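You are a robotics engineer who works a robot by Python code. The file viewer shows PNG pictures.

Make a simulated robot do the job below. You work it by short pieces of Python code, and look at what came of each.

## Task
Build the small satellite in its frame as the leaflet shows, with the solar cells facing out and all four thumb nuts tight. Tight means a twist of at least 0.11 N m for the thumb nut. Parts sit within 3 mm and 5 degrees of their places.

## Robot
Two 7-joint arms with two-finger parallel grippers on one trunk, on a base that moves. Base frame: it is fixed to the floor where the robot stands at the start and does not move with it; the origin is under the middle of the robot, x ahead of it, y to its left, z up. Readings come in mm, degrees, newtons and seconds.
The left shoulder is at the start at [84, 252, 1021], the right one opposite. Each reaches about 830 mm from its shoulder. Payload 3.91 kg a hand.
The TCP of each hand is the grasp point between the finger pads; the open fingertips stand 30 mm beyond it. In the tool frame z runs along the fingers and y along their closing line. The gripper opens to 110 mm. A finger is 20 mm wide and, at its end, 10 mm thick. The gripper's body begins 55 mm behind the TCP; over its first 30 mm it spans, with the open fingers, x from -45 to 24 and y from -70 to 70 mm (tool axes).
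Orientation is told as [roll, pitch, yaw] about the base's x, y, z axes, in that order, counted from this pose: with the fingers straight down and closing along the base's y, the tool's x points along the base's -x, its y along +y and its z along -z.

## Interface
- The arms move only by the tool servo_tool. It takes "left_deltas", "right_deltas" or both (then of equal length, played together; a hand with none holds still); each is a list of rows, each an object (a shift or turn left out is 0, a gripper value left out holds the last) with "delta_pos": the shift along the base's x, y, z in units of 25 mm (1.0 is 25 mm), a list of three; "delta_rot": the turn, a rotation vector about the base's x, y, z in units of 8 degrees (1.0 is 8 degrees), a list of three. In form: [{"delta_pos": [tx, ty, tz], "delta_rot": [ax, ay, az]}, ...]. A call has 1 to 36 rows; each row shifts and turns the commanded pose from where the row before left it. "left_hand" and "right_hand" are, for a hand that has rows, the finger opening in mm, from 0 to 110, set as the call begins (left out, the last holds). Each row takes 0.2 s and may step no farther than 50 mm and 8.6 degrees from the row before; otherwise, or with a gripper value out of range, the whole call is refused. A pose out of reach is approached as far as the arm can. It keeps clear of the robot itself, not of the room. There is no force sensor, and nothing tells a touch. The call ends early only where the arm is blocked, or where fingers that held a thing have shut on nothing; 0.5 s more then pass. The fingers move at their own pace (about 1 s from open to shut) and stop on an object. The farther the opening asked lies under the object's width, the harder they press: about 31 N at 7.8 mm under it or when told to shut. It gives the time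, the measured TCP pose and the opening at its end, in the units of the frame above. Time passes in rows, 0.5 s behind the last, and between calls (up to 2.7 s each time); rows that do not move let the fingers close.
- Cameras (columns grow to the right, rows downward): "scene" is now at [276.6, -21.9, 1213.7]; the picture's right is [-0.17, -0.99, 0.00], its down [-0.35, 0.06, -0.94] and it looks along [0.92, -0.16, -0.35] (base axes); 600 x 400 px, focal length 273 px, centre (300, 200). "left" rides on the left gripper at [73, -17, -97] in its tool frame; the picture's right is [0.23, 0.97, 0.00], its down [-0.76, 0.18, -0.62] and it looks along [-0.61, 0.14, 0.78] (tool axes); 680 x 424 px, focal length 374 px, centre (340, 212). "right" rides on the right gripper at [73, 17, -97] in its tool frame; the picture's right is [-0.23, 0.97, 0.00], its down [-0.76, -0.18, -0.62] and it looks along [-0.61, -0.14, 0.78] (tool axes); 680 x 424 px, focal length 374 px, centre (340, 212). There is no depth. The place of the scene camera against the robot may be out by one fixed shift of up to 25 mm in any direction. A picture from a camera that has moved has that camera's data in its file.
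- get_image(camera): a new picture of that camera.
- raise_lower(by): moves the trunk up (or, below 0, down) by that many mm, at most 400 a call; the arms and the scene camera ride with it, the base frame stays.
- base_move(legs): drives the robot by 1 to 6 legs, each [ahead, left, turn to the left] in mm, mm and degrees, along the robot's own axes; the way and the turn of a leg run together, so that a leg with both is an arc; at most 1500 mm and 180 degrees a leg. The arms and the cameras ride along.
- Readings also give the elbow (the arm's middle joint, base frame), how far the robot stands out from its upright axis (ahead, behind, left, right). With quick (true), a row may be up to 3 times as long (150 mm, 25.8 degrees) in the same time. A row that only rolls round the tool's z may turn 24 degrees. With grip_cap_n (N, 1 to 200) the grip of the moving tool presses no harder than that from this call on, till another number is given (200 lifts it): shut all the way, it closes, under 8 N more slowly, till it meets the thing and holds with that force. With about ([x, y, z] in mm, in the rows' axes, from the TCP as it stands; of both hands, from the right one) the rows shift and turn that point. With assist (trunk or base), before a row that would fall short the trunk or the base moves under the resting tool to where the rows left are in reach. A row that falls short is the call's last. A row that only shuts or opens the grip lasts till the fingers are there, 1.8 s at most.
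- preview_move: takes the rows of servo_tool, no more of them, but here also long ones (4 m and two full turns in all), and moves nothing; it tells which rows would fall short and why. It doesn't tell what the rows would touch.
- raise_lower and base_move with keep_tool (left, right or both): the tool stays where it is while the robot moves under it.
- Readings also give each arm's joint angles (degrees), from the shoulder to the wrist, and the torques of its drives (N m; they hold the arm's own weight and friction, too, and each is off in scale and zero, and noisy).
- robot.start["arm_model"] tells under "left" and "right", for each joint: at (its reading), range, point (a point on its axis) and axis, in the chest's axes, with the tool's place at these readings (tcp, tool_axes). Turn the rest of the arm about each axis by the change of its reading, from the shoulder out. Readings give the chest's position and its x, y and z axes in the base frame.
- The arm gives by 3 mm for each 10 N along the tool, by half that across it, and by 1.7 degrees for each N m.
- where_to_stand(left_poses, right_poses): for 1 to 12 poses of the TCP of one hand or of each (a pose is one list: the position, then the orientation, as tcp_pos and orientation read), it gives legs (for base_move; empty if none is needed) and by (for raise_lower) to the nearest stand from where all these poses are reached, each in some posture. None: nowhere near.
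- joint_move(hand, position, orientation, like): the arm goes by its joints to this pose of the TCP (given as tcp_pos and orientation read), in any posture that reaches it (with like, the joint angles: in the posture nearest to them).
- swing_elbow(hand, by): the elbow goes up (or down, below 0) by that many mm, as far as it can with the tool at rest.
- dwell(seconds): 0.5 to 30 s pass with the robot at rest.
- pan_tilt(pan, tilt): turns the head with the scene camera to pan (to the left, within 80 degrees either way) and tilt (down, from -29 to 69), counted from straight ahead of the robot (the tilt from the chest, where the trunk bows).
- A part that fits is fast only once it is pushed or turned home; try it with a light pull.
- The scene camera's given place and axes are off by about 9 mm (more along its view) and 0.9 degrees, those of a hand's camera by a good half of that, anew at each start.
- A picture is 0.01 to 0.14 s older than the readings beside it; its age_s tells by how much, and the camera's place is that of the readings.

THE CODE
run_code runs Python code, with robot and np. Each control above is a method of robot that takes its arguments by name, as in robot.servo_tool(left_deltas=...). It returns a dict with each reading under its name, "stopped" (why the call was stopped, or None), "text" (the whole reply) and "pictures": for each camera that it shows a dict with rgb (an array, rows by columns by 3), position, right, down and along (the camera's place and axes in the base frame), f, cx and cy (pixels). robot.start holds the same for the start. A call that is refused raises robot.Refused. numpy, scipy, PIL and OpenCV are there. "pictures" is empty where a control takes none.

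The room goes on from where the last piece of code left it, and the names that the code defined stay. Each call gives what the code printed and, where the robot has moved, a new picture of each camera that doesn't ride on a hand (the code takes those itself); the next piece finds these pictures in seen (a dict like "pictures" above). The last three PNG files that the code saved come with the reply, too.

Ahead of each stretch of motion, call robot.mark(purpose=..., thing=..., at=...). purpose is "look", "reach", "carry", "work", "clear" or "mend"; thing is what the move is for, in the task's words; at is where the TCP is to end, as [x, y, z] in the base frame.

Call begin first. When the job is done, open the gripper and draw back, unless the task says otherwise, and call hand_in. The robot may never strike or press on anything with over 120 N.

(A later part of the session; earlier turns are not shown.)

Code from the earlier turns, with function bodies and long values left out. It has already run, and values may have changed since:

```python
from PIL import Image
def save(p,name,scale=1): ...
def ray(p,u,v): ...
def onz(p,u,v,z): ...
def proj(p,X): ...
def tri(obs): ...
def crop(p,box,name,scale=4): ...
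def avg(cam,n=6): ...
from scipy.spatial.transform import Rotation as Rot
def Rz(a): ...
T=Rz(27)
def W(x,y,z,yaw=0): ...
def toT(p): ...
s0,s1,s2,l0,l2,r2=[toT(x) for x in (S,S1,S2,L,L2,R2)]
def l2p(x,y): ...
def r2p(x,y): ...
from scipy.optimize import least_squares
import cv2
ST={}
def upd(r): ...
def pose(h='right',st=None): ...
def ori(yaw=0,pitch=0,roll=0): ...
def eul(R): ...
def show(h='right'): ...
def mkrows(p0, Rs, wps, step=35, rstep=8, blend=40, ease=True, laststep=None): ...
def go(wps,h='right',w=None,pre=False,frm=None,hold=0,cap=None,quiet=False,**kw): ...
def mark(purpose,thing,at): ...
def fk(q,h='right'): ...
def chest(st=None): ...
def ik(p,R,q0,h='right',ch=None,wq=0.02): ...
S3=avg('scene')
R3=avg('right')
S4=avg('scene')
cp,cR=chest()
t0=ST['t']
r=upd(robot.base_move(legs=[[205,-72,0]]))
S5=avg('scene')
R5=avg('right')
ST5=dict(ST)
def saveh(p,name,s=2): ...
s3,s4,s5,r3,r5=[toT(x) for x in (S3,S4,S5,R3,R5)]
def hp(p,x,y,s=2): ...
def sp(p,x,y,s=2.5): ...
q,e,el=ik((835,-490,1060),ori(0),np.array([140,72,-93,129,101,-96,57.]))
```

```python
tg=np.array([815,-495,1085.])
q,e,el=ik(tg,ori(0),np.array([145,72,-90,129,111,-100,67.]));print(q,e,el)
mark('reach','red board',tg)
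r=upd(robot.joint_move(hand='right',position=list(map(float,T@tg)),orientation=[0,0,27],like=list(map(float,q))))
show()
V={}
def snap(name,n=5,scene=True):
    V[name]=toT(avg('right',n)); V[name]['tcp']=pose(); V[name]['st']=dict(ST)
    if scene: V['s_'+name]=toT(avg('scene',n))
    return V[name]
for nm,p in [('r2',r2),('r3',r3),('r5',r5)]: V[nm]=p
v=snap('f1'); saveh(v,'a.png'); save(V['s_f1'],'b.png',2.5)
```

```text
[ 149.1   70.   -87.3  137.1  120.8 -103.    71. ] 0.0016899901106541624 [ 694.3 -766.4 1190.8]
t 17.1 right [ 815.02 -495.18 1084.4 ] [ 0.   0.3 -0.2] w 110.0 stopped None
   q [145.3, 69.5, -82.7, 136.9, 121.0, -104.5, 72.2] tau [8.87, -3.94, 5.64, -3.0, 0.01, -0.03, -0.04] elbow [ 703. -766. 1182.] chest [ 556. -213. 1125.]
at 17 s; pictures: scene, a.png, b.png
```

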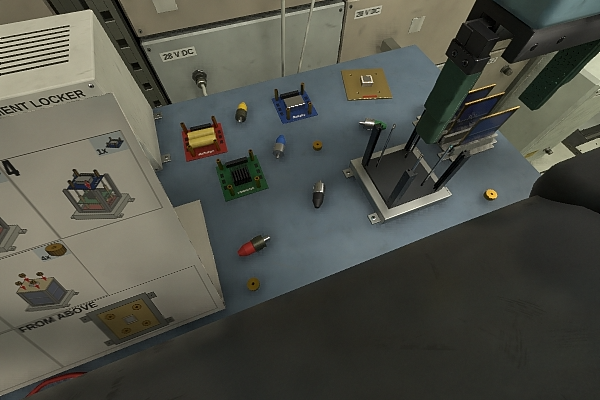

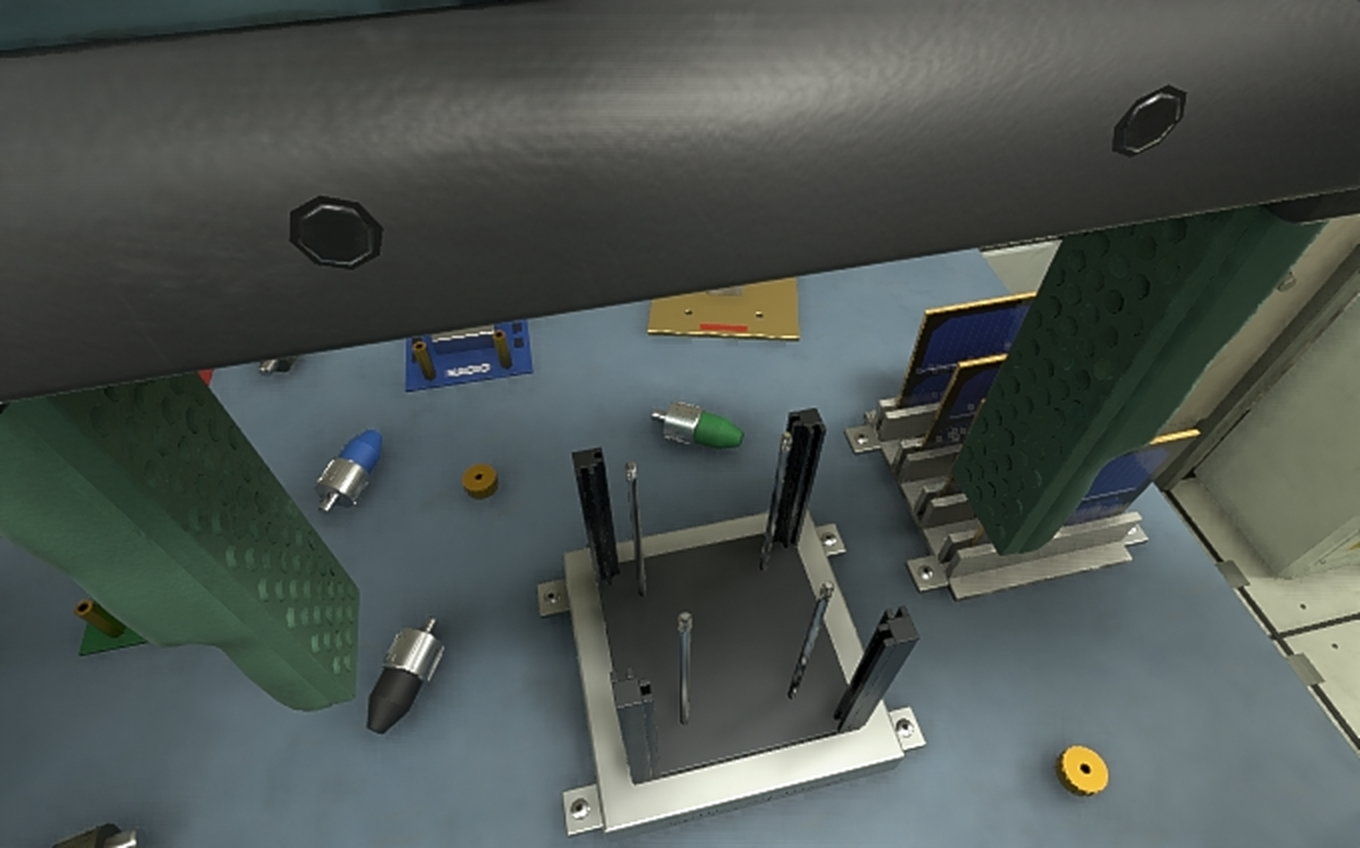

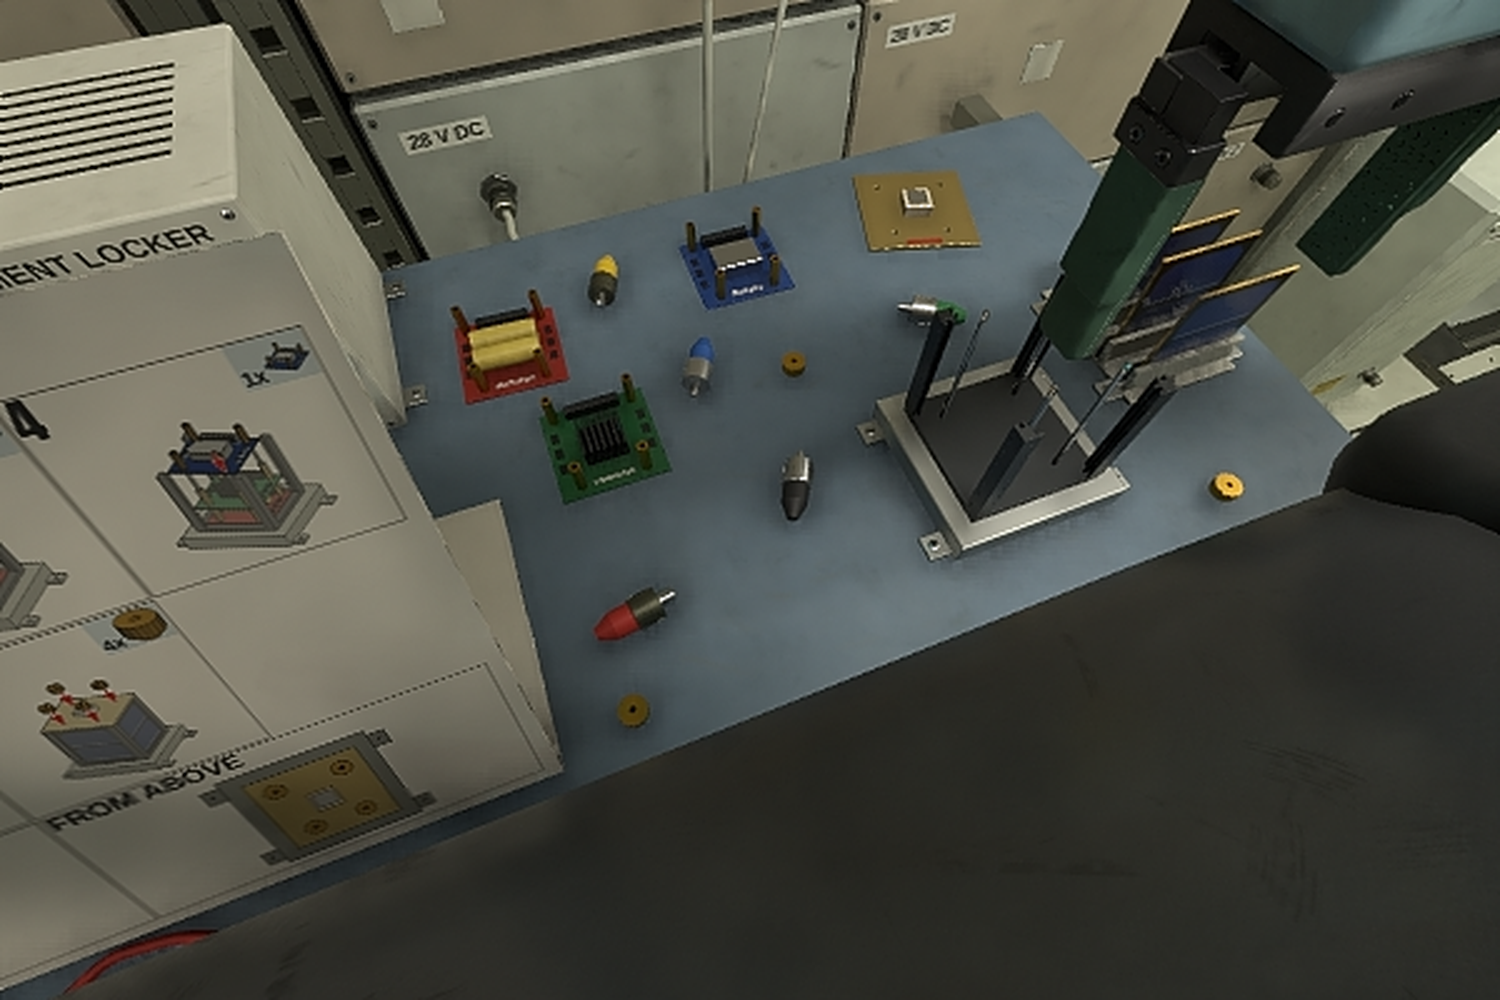

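```python
from PIL import ImageDraw
def up(p):
    if p.get('up'): return p
    q=dict(p); q['rgb']=p['rgb'][::-1,::-1].copy(); q['right']=-p['right']; q['down']=-p['down']; q['up']=True; return q
for k in ['r2','r3','r5','f1']: V[k]=up(V[k])
V['r5']['tcp']=pose(st=ST5)
def snap(name,n=5,scene=True):
    V[name]=up(toT(avg('right',n))); V[name]['tcp']=pose(); V[name]['st']=dict(ST)
    if scene: V['s_'+name]=toT(avg('scene',n))
    return V[name]
def zoom(p,box,name,s=6,pts=(),lines=(),gamma=1,grid=False):
    a=255*(np.clip(p['rgb'],0,255)/255.)**gamma
    im=Image.fromarray(a.astype(np.uint8)).crop(box); im=im.resize((int(im.width*s),int(im.height*s)),Image.BICUBIC)
    d=ImageDraw.Draw(im); o=np.array(box[:2])
    for P_ in pts:
        x,y=(np.array(P_)-o)*s; d.line([x-5,y,x+5,y],fill=(255,0,255)); d.line([x,y-5,x,y+5],fill=(255,0,255))
    for l in lines:
        d.line([tuple((np.array(x)-o)*s) for x in l],fill=(0,255,255))
    im.save(name); return im
zoom(V['f1'],(260,195,470,320),'a.png',7,gamma=.6)
zoom(V['f1'],(260,285,470,424),'b.png',7,gamma=.6)
zoom(V['r5'],(295,300,485,424),'c.png',7,gamma=.6)
p,R=V['f1']['tcp']
with np.printoptions(precision=4): print(R.T@(V['f1']['position']-p),R.T@V['f1']['right'],R.T@V['f1']['down'],R.T@V['f1']['along'])
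p,R=V['r5']['tcp']
with np.printoptions(precision=4): print(R.T@(V['r5']['position']-p),R.T@V['r5']['right'],R.T@V['r5']['down'],R.T@V['r5']['along'])
a=robot.get_image(camera='right');b_=robot.get_image(camera='right');print(a['text'],np.abs(a['pictures']['right']['rgb'].astype(float)-b_['pictures']['right']['rgb']).mean())
```

```text
[ 73.2043  17.3371 -97.818 ] [ 0.227  -0.9739  0.0003] [0.761  0.1775 0.6241] [-0.6078 -0.1415  0.7814]
[ 74.4124  18.0468 -96.8987] [ 0.2247 -0.9744 -0.0022] [0.7624 0.1743 0.6232] [-0.6069 -0.1416  0.7821]
taken 1.658743756936737
at 17 s; pictures: a.png, b.png, c.png
```

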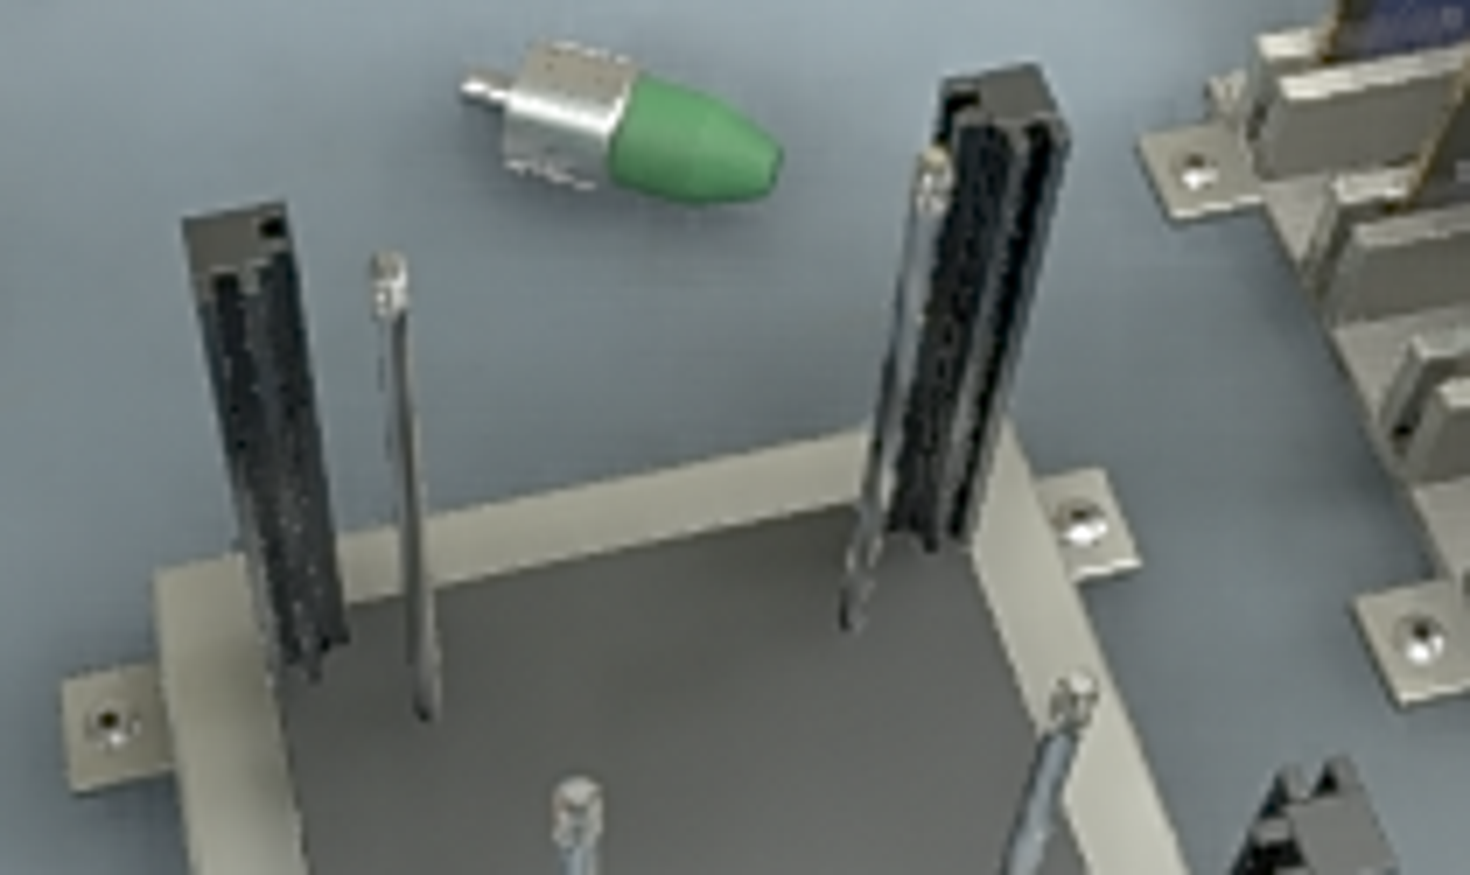

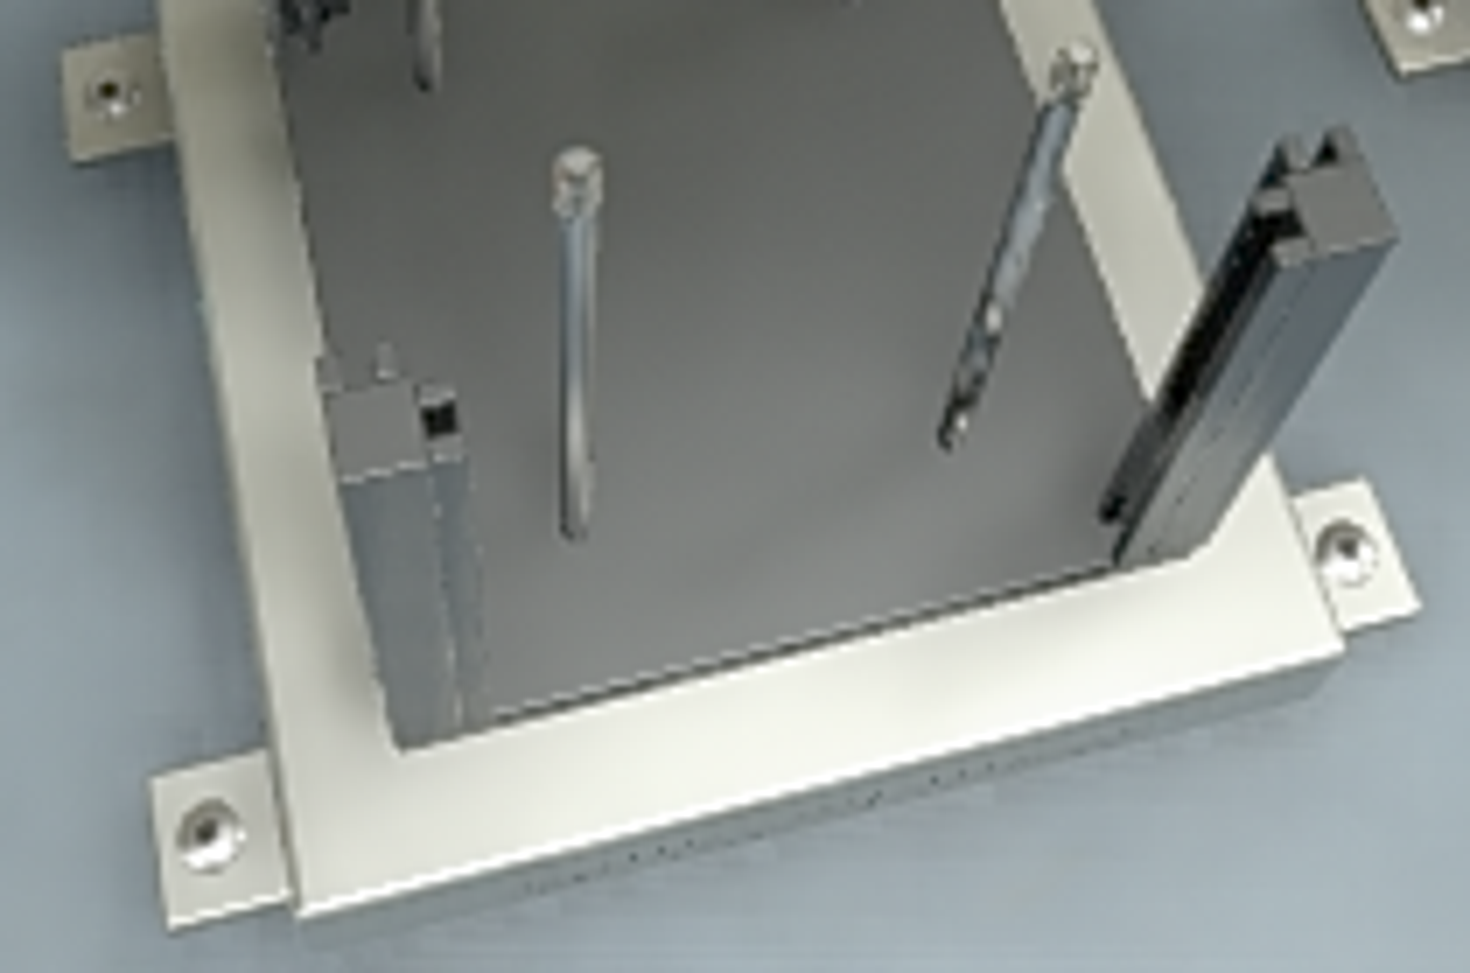

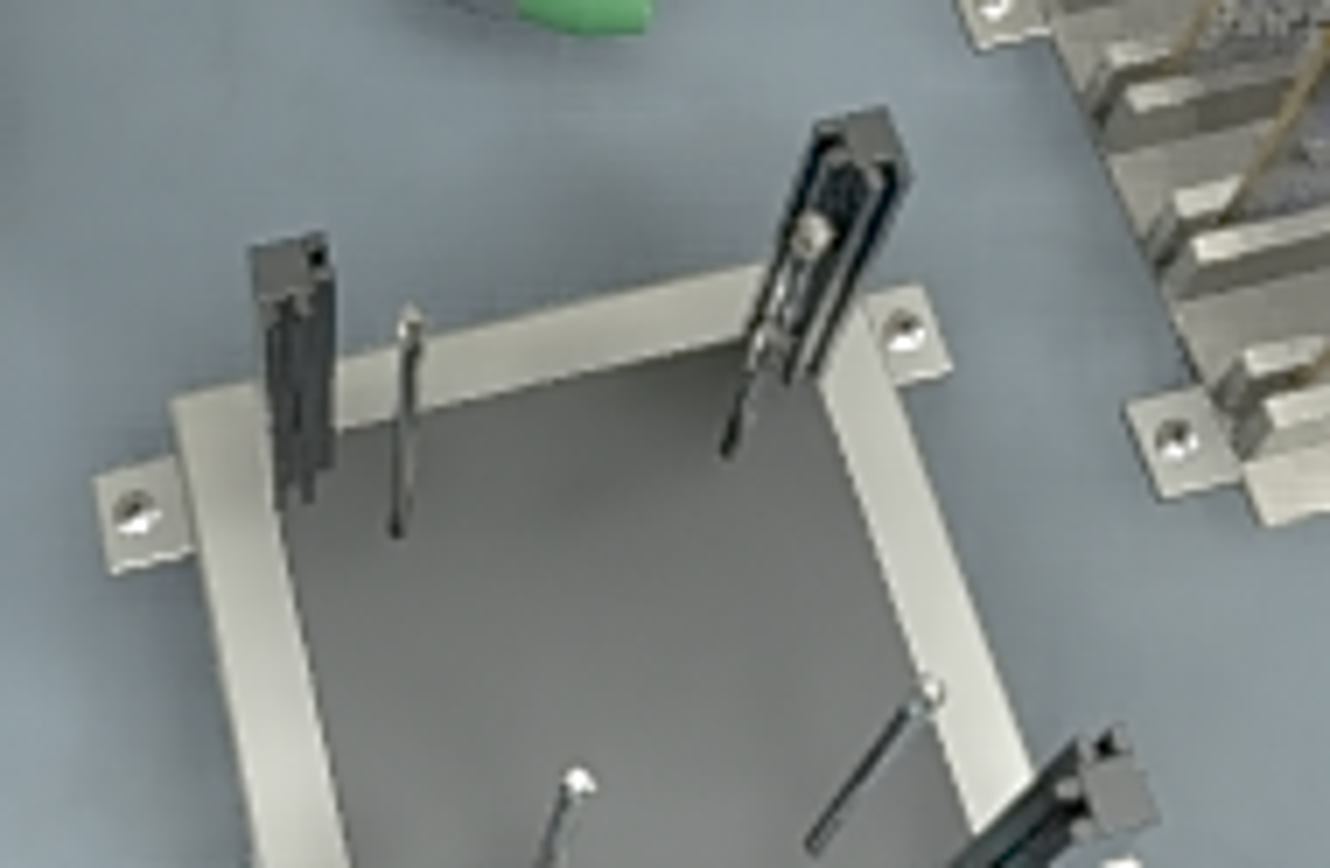

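```python
CP=np.array([73.,17.,-97.])
_al=-CP/np.linalg.norm(CP)
_al=np.array([-0.6069,-0.1412,0.7821]);_al/=np.linalg.norm(_al)
_ri=np.array([0.2266,-0.974,0]);_ri-=_al*(_ri@_al);_ri/=np.linalg.norm(_ri)
CR=np.c_[_ri,np.cross(_al,_ri),_al]   # upright cam axes in tool frame
def camR(p): return Rot.from_matrix(np.c_[p['right'],p['down'],p['along']]).as_matrix()
def tcp_of(p):
    R=camR(p)@CR.T; return p['position']-R@CP,R
OBS=[]
def add(view,org,s,d,sig=0.4):
    global OBS
    OBS=[o for o in OBS if not(o[0]==view and o[1] in d)]
    for k,(x,y) in d.items(): OBS.append((view,k,org[0]+x/s,org[1]+y/s,sig))
add('f1',(260,195),7,{'F.scBL':(109,720),'F.scBR':(1082,515),'F.baBL':(153,570),'F.eoBL':(61,680),'F.eiBL':(70,790),'F.eoBR':(1103,467),'F.eiBR':(1141,564),'F.poBL':(181,217),'F.poBR':(1035,62),'F.rtBL':(387,265),'F.rtBR':(935,160),'F.rbBL':(427,712),'F.rbBR':(850,622),'rk1':(1194,165),'rk2':(1421,632)})
add('f1',(260,285),7,{'F.scFL':(206,832),'F.scFR':(1349,548),'F.baFL':(298,918),'F.baFR':(1345,650),'F.eiFL':(150,778),'F.eoFL':(168,927),'F.eiFR':(1364,478),'F.eoFR':(1421,606),'F.poFL':(340,482),'F.poFR':(1398,238),'F.rtFL':(578,163),'F.rtFR':(1078,55),'F.rbFL':(576,530),'F.rbFR':(951,438),'F.pbFL':(399,752)})
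add('r5',(295,300),7,{'F.scBL':(133,508),'F.scBR':(903,327),'F.baBL':(171,401),'F.eoBL':(93,477),'F.eiBL':(108,574),'F.eoBR':(919,285),'F.eiBR':(953,371),'F.poBL':(248,247),'F.poBR':(886,105),'F.poFR':(1158,821),'F.rtBL':(409,320),'F.rtBR':(815,227),'F.rtFL':(578,778),'F.rtFR':(930,688),'F.rbBL':(398,530),'F.rbBR':(727,452),'F.rbFR':(811,849),'rk2':(1177,434)})
add('r2',(310,114),6,{'F.scBL':(143,484),'F.scFL':(244,828),'F.baBL':(173,393),'F.baFL':(306,838),'F.poFL':(385,442),'F.rtFL':(511,293),'F.rtFR':(768,255),'F.rbBL':(354,450),'F.rbBR':(605,403),'F.rbFL':(456,655),'F.rbFR':(670,614),'rk1':(797,195),'rk2':(942,440)})
PAR={'F.x':(868,50),'F.y':(-527,50),'F.yaw':(0,10),'Z':(827,30),'F.scx':(54,9),'F.scy':(70,9),'F.scz':(4,3),'F.ba':(62,9),'F.baz':(18,9),'F.eo':(62,9),'F.ei':(46,9),'F.ey':(78,9),'F.ez':(2,.5),'F.po':(50,9),'F.poz':(120,20),'F.rxB':(30,9),'F.rxF':(30,9),'F.ryB':(30,9),'F.ryF':(23,9),'F.rtz':(130,20),'F.rbz':(21,9)}
for i in range(3): PAR['c%d'%i]=(0,3); PAR['c%d'%(i+3)]=(0,.5)
PAR['f']=(0,.002);PAR['k1']=(0,.002)
EST={}
def frame_pt(k,g):
    t=k[2:4]; sx=1 if k[4]=='B' else -1; sy=1 if k[5]=='L' else -1
    l={'sc':lambda:(g['F.scx'],g['F.scy'],g['F.scz']),'ba':lambda:(g['F.ba'],g['F.ba'],g['F.baz']),'eo':lambda:(g['F.eo'],g['F.ey'],g['F.ez']),'ei':lambda:(g['F.ei'],g['F.ey'],g['F.ez']),'po':lambda:(g['F.po'],g['F.po'],g['F.poz']),'pb':lambda:(g['F.po'],g['F.po'],g['F.baz']),'rt':lambda:(g['F.rx'+k[4]],g['F.ry'+k[4]],g['F.rtz']),'rb':lambda:(g['F.rx'+k[4]],g['F.ry'+k[4]],g['F.rbz'])}[t]()
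    return FW([sx*l[0],sy*l[1],l[2]],g)
def rz(a):
    c,s=np.cos(np.radians(a)),np.sin(np.radians(a)); return np.array([[c,-s,0],[s,c,0],[0,0,1]])
def FW(l,g=None):
    g=g or EST; return np.array([g['F.x'],g['F.y'],g['Z']])+np.asarray(l,float)@rz(g['F.yaw']).T
MODELS={'F':frame_pt}
def rv(v): return cv2.Rodrigues(np.radians(np.array(v,float)))[0]
def cam(view,g=None):
    g=g or EST; p=V[view]; t,R=p.setdefault('tcpc',None) or tcp_of(p); p['tcpc']=(t,R)
    d=[g.get('%s:%d'%(view,i),0) for i in range(6)]
    t=t+d[:3]; R=rv(d[3:])@R
    Rc=R@rv([g['c3'],g['c4'],g['c5']])@CR
    return {'position':t+R@(CP+[g['c0'],g['c1'],g['c2']]),'right':Rc[:,0],'down':Rc[:,1],'along':Rc[:,2],'f':p['f']*(1+g['f']),'cx':340.,'cy':212.,'rgb':p['rgb'],'tcp':(t,R)}
VS={'r2':(2,.2),'r3':(2,.2)}
VSIG=(.4,.06)
def solve(verbose=True):
    par=dict(PAR); views=sorted({o[0] for o in OBS})
    for v in views:
        s=VS.get(v,VSIG)
        for i in range(6): par['%s:%d'%(v,i)]=(0,s[i//3])
    for k in {o[1] for o in OBS if '.' not in o[1]}:
        ob=[(V[o[0]],o[2],o[3]) for o in OBS if o[1]==k]
        X=tri(ob)[0] if len(ob)>1 else onz(*ob[0],830)
        for i in range(3): par['%s:%d'%(k,i)]=(X[i],100)
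    names=list(par); mu=np.array([par[n][0] for n in names],float); sg=np.array([par[n][1] for n in names],float)
    keys=sorted({o[1] for o in OBS}); ki={k:i for i,k in enumerate(keys)}
    byv={v:[i for i,o in enumerate(OBS) if o[0]==v] for v in views}
    UV=np.array([o[2:4] for o in OBS]); SG=np.array([o[4] for o in OBS]); KI=np.array([ki[o[1]] for o in OBS]); TL=np.array([o[1][0]=='@' for o in OBS])
    def res(x,raw=False):
        g=dict(zip(names,x))
        X=np.array([MODELS[k.split('.')[0]](k,g) if '.' in k else [g['%s:%d'%(k,i)] for i in range(3)] for k in keys])
        e=np.zeros((len(OBS),2))
        for v,ix in byv.items():
            c=cam(v,g); Y=X[KI[ix]].copy(); m=TL[ix]; Y[m]=c['tcp'][0]+Y[m]@c['tcp'][1].T
            uv=proj(c,Y); n=(uv-[340,212])/c['f']; uv=uv+n*c['f']*g['k1']*(n**2).sum(1,keepdims=True)
            e[ix]=uv-UV[ix]
        if raw: return e
        z=(e/SG[:,None]).ravel(); z=np.sign(z)*np.sqrt(8*(np.sqrt(1+z*z/4)-1))
        return np.r_[z,(x-mu)/sg]
    s=least_squares(res,np.array([EST.get(n,par[n][0]) for n in names],float),x_scale=np.minimum(sg,1),max_nfev=25)
    EST.update(zip(names,s.x)); global SD
    SD=dict(zip(names,np.sqrt(np.diag(np.linalg.inv(s.jac.T@s.jac)))))
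    e=res(s.x,True); print('rms',np.sqrt((e**2).mean()),'outl',[(o[0],o[1],np.round(x,1).tolist()) for o,x in zip(OBS,e) if np.abs(x).max()>2.5*o[4]])
def rep(*pre): print('; '.join('%s %.2f±%.2f'%(n,EST[n],SD[n]) for n in SD if n.startswith(pre)))
solve();rep('F','Z','c','f1','r5','r2')
```

```text
rms 0.27838182246139165 outl []
F.x 870.48±3.19; F.y -525.45±3.15; F.yaw -0.31±0.36; Z 829.18±3.69; F.scx 49.94±0.31; F.scy 74.03±0.42; F.scz 4.23±0.72; F.ba 63.99±0.36; F.baz 18.20±0.76; F.eo 58.34±0.36; F.ei 41.39±0.29; F.ey 80.47±0.44; F.ez 1.98±0.49; F.po 50.16±0.28; F.poz 118.14±1.02; F.rxB 30.58±0.31; F.rxF 31.10±0.27; F.ryB 30.01±0.21; F.ryF 23.83±0.17; F.rtz 129.81±1.12; F.rbz 25.22±0.86; c0 0.05±2.99; c3 -0.14±0.08; c1 -0.00±2.99; c4 -0.28±0.12; c2 0.03±2.98; c5 -0.06±0.36; f1:0 0.03±0.34; f1:1 0.21±0.33; f1:2 -0.04±0.39; f1:3 0.02±0.05; f1:4 0.02±0.05; f1:5 -0.00±0.05; r2:0 -0.51±1.30; r2:1 -0.41±1.29; r2:2 0.65±1.13; r2:3 0.11±0.13; r2:4 -0.00±0.13; r2:5 0.13±0.12; r5:0 -0.01±0.35; r5:1 -0.20±0.34; r5:2 0.01±0.39; r5:3 -0.02±0.05; r5:4 -0.02±0.05; r5:5 -0.01±0.05
at 17 s; pictures: none, as the robot has not moved
```

```python
def tproj(view,X):
    c=cam(view); t,R=c['tcp']; return proj(c,t+np.asarray(X,float)@R.T)
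def side(ims,name):
    im=Image.new('RGB',(sum(i.width for i in ims),max(i.height for i in ims))); x=0
    for i in ims: im.paste(i,(x,0)); x+=i.width
    im.save(name)
ln=[tproj('f1',[[-10,y,-30],[-10,y,30],[10,y,30],[10,y,-30]]) for y in (55,-55)]
side([zoom(V['f1'],(70,180,200,370),'a.png',6,lines=ln,gamma=.7),zoom(V['f1'],(460,110,590,300),'a.png',6,lines=ln,gamma=.7)],'a.png')
zoom(V['r3'],(140,150,260,260),'b.png',9)
```

```text
at 17 s; pictures: a.png, b.png
```

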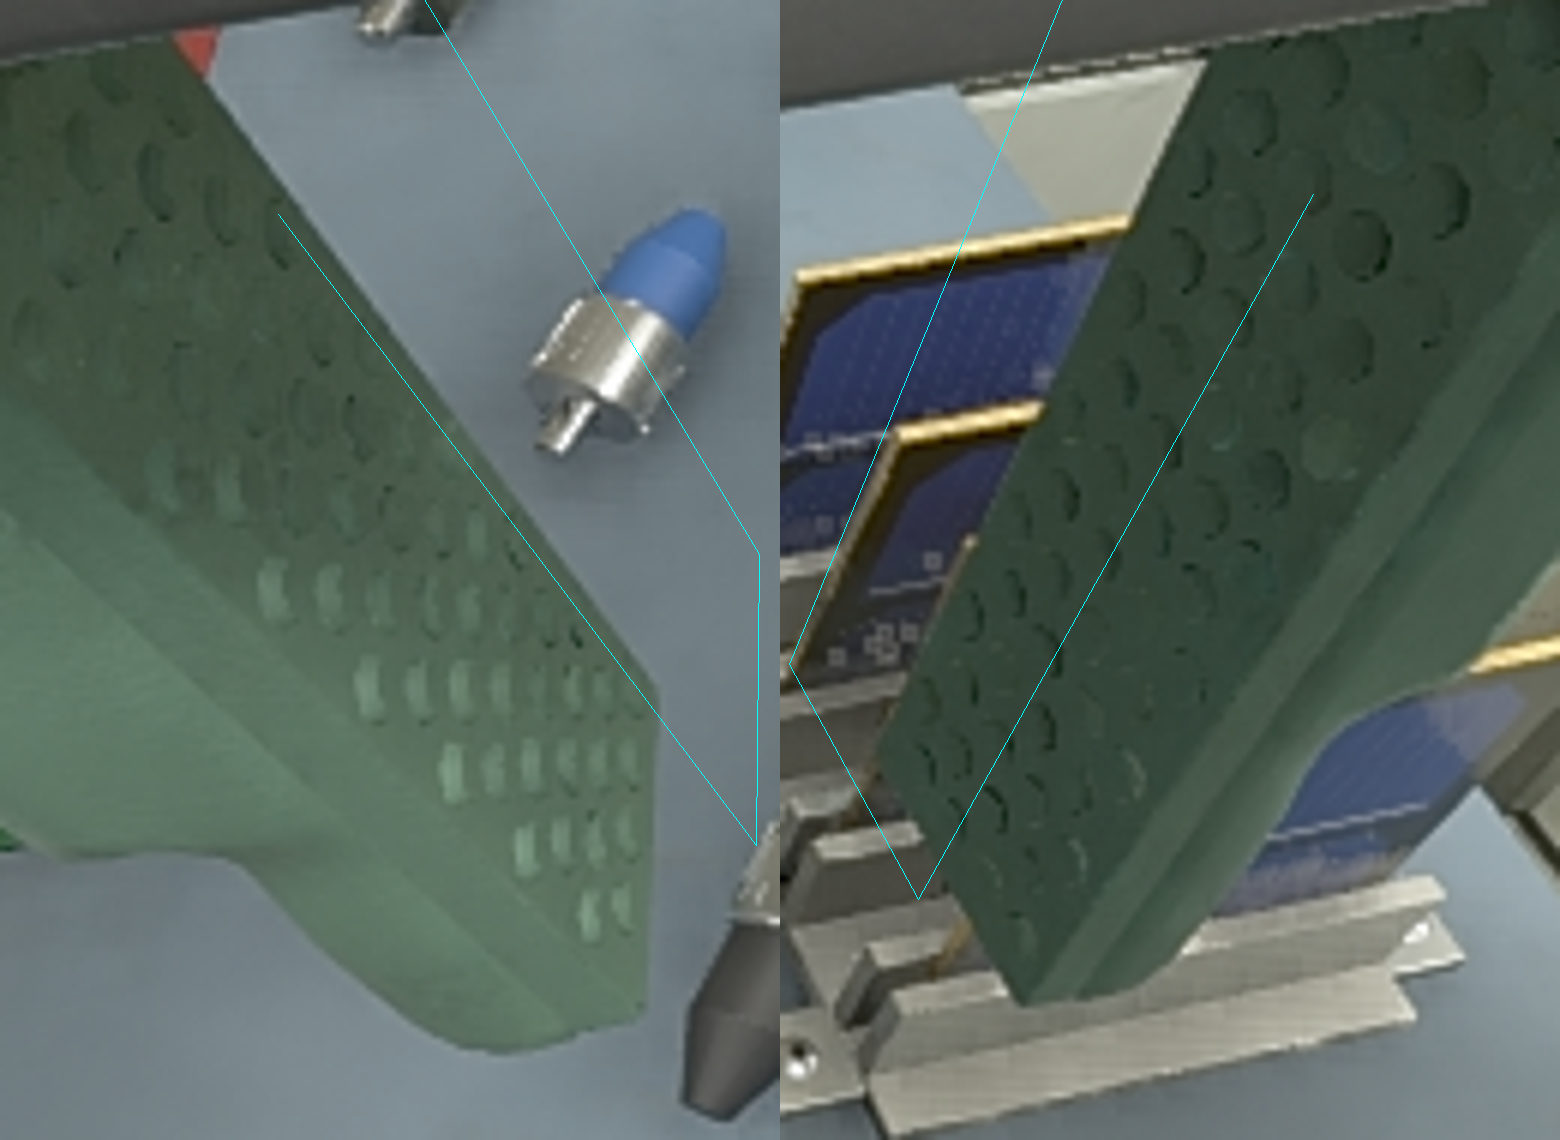

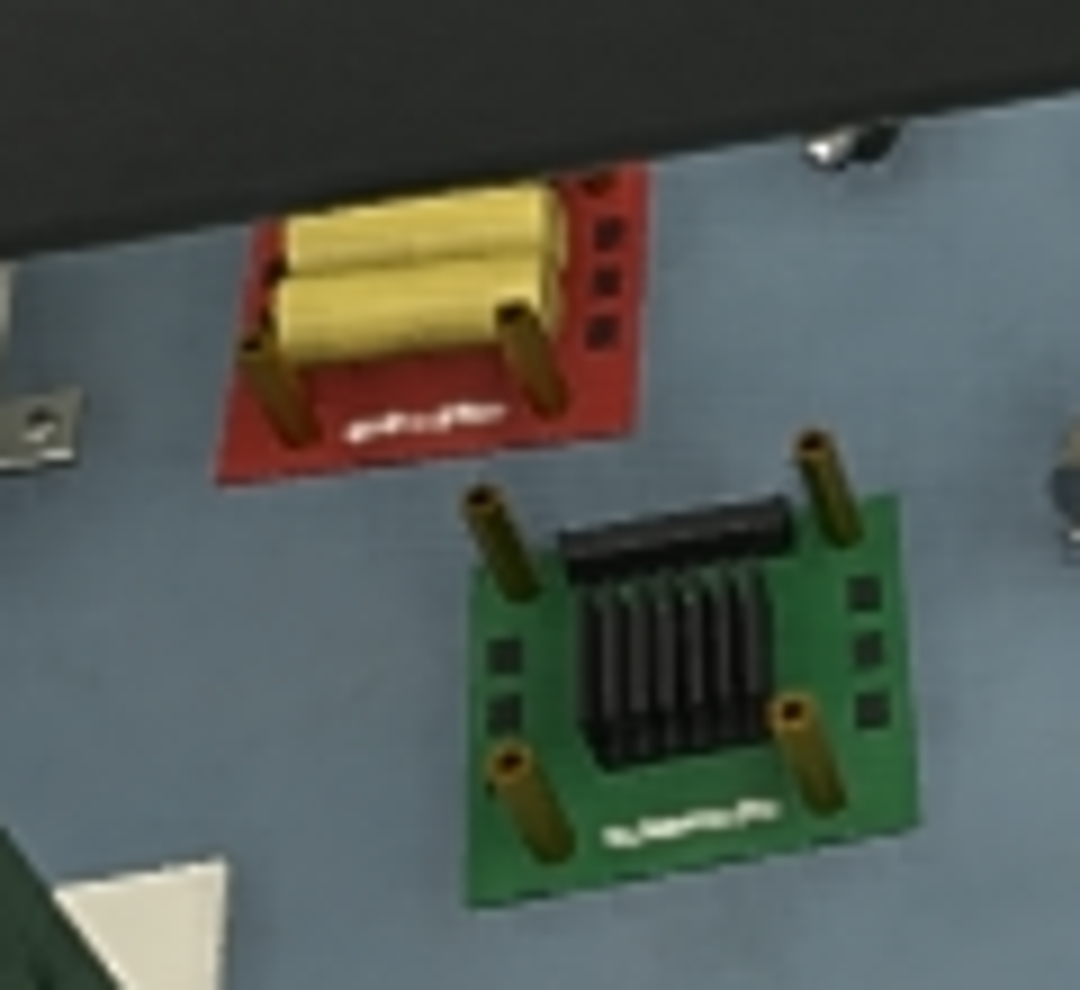

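```python
PAR.update({'@.z':(30,.3),'@.hw':(10,.5),'@.x':(0,.2),'@.dy':(0,.2)})
def fing(k,g):
    _,nm,w=k.split('.',2); return np.array([g['@.x']+(-1 if nm[1]=='f' else 1)*g['@.hw'],(1 if nm[0]=='L' else -1)*(float(w)/2+g['@.dy']),g['@.z']])
MODELS['@']=fing
add('f1',(70,180),6,{'@.Lf.110':(660,690),'@.Ln.110':(646,1020)},.6)
add('f1',(460,110),6,{'@.Rf.110':(872-780,750),'@.Rn.110':(1024-780,1008)},.6)
solve();rep('F','Z','c','@','f','k')
lu=up(l0); t,R=tcp_of(lu)
for (x,y),sy in [((360,204),-1),((364,312),-1),((998,341),1),((951,420),1)]:
    o,d=ray(lu,680-x/2,424-y/2); o=R.T@(o-t); d=R.T@d; print(o+d*(55*sy-o[1])/d[1])
```

```text
rms 0.2780965911843809 outl [('f1', 'F.pbFL', [-0.5, 1.0])]
F.x 883.55±0.90; F.y -528.36±0.52; F.yaw -0.40±0.13; Z 820.49±2.23; F.scx 49.95±0.31; F.scy 74.03±0.42; F.scz 4.20±0.72; F.ba 64.00±0.36; F.baz 18.14±0.76; F.eo 58.36±0.36; F.ei 41.40±0.29; F.ey 80.47±0.44; F.ez 1.98±0.49; F.po 50.20±0.28; F.poz 118.01±1.02; F.rxB 30.59±0.31; F.rxF 31.13±0.27; F.ryB 30.03±0.21; F.ryF 23.84±0.17; F.rtz 129.68±1.12; F.rbz 25.18±0.85; c0 -12.83±0.41; c3 -0.13±0.08; c1 -2.57±0.29; c4 -0.31±0.12; c2 8.59±0.62; c5 0.04±0.12; f 0.00±0.00; k1 0.00±0.00; @.z 29.91±0.30; @.hw 9.67±0.12; @.x 0.06±0.20; @.dy 0.16±0.20; f1:0 0.06±0.34; f1:1 0.23±0.33; f1:2 -0.03±0.39; f1:3 0.02±0.05; f1:4 0.02±0.05; f1:5 -0.00±0.05
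[ 32.2 -55.   40.5]
[ 18.6 -55.   22.9]
[-7.5 55.  13.8]
[-49.7  55.   43.7]
at 17 s; pictures: none, as the robot has not moved
```

```python
t,R=pose('left',robot.start)
for (x,y),sy in [((360,204),-1),((364,312),-1),((998,341),1),((951,420),1)]:
    o,d=ray(lu,680-x/2,424-y/2); o=R.T@(o-t); d=R.T@d; print(o+d*(55*sy-o[1])/d[1])
def ff(c):
    p=dict(lu);p['position']=lu['position']+R@c
    return np.concatenate([proj(p,t+R@np.array([sx*9.67,55.15*sy,30]))-[680-x/2,424-y/2] for (x,y),sy,sx in [((360,204),-1,1),((364,312),-1,-1),((998,341),1,1),((951,420),1,-1)]])
s=least_squares(ff,[0,0,0]);print(s.x,s.fun)
```

```text
[ 16.7 -55.   16. ]
[ -3.3 -55.   16.2]
[16.1 55.  16.6]
[-2.5 55.  16.8]
[-6.5  0.  13.2] [-0.2 -0.3  0.1  1.4 -0.2  0.3  0.5 -1.5]
at 17 s; pictures: none, as the robot has not moved
```

```python
c=cam('r3');Z=EST['Z']
for nm,(x,y) in {'redFL':(215,488),'redFR':(637,435),'leafbase':(228,857),'lockerear':(80,390)}.items(): print(nm,onz(c,140+x/9,150+y/9,Z+1))
print('locker',onz(c,277/2,420/2,Z), 'leafFR',onz(c,313/2,733/2,Z))
tg=(1065,-262,965)
mark('reach','red board',tg)
go([(tg,ori(-3))],w=76)
v=snap('red1'); save(v,'a.png',2); save(V['s_red1'],'b.png',2.5)
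```

```text
redFL [1069.3 -179.2  821.5]
redFR [1064.2 -259.4  821.5]
leafbase [ 979.2 -186.5  821.5]
lockerear [1102.1 -151.5  821.5]
locker [1066.9 -136.7  820.5] leafFR [ 786.9 -185.5  820.5]
t 20.0 right [1065.05 -261.98  965.6 ] [-0.2  0.  -2.9] w 76.0 stopped None
   q [125.8, 14.9, -94.2, 78.3, 97.1, -89.3, 66.0] tau [20.5, 0.16, 7.53, -0.59, -0.07, 0.09, -0.01] elbow [ 904. -520. 1158.] chest [ 555. -214. 1126.]
at 20 s; pictures: scene, a.png, b.png
```

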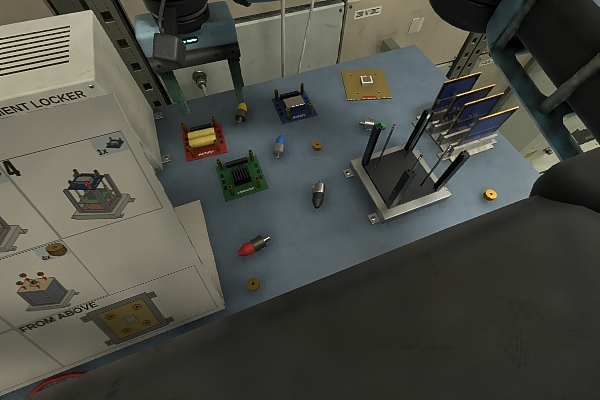

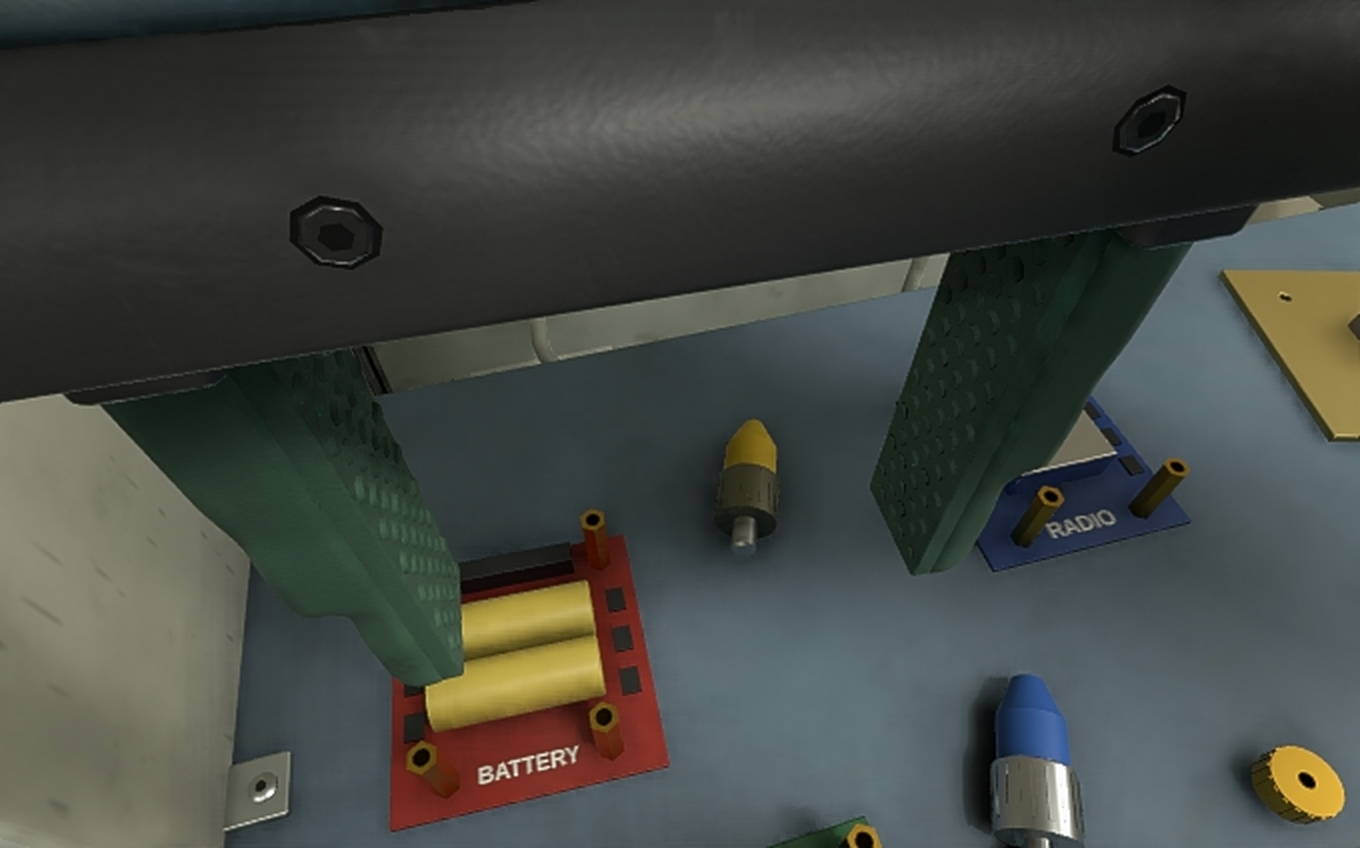

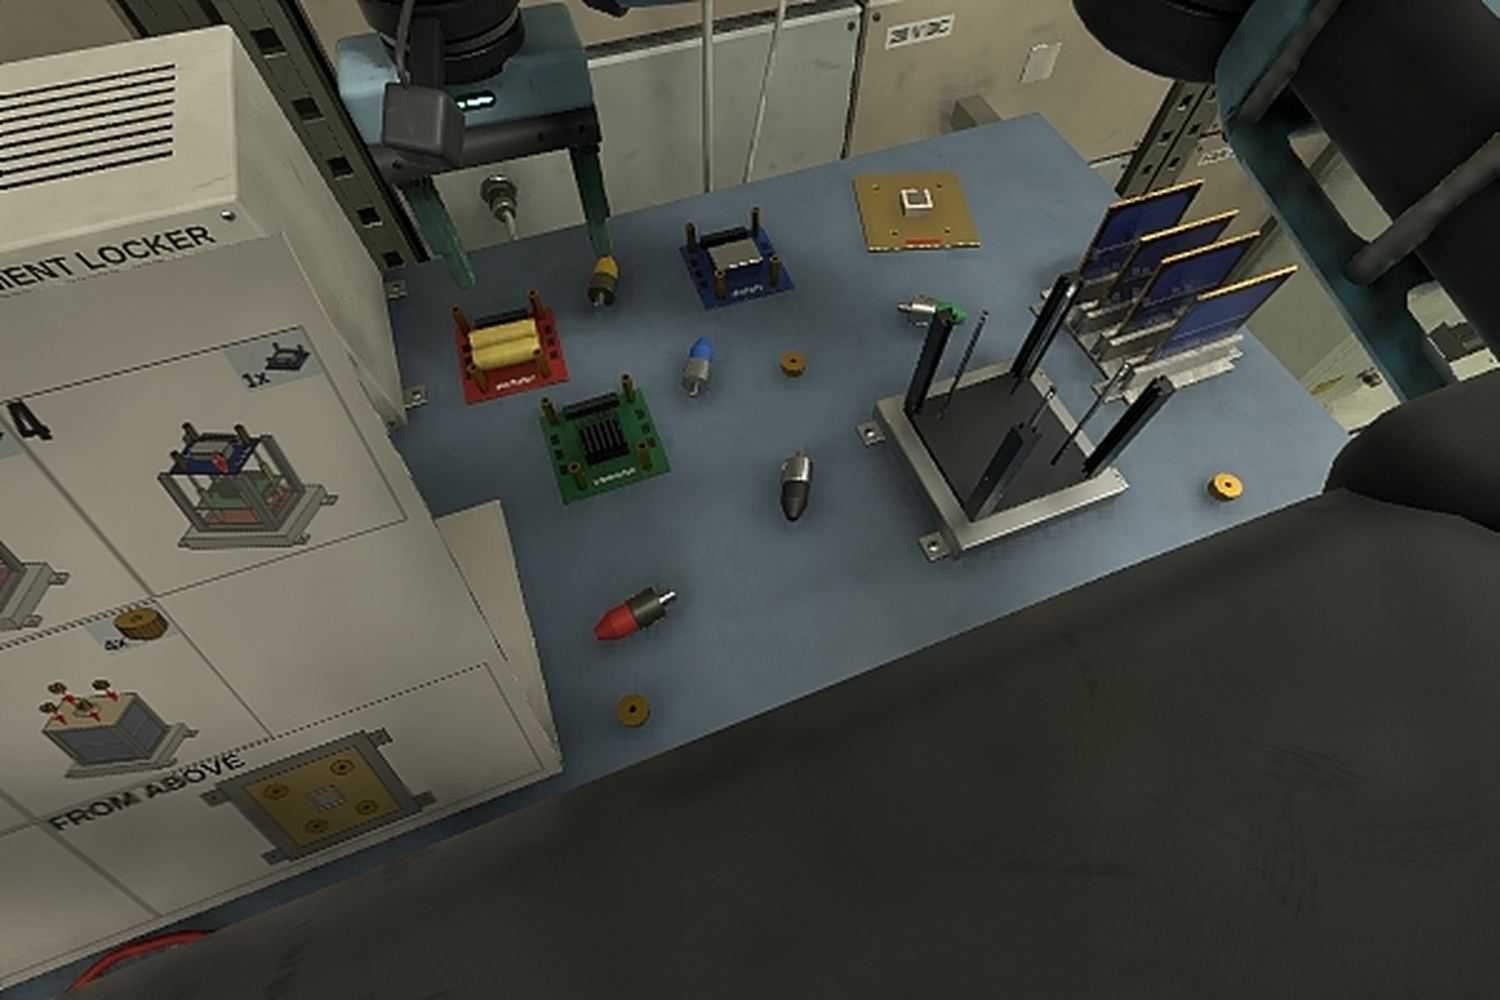

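```python
zoom(V['red1'],(180,240,350,424),'a.png',6,gamma=.8)
side([zoom(V['red1'],(425,190,605,300),'b.png',6,gamma=.8),zoom(V['f1'],(195,150,275,260),'b.png',6,gamma=.8)],'b.png')
side([zoom(V['r5'],(235,210,315,340),'c.png',8,gamma=.8),zoom(V['r5'],(120,294,210,424),'c.png',8,gamma=.8)],'c.png')
```

```text
at 20 s; pictures: a.png, b.png, c.png
```

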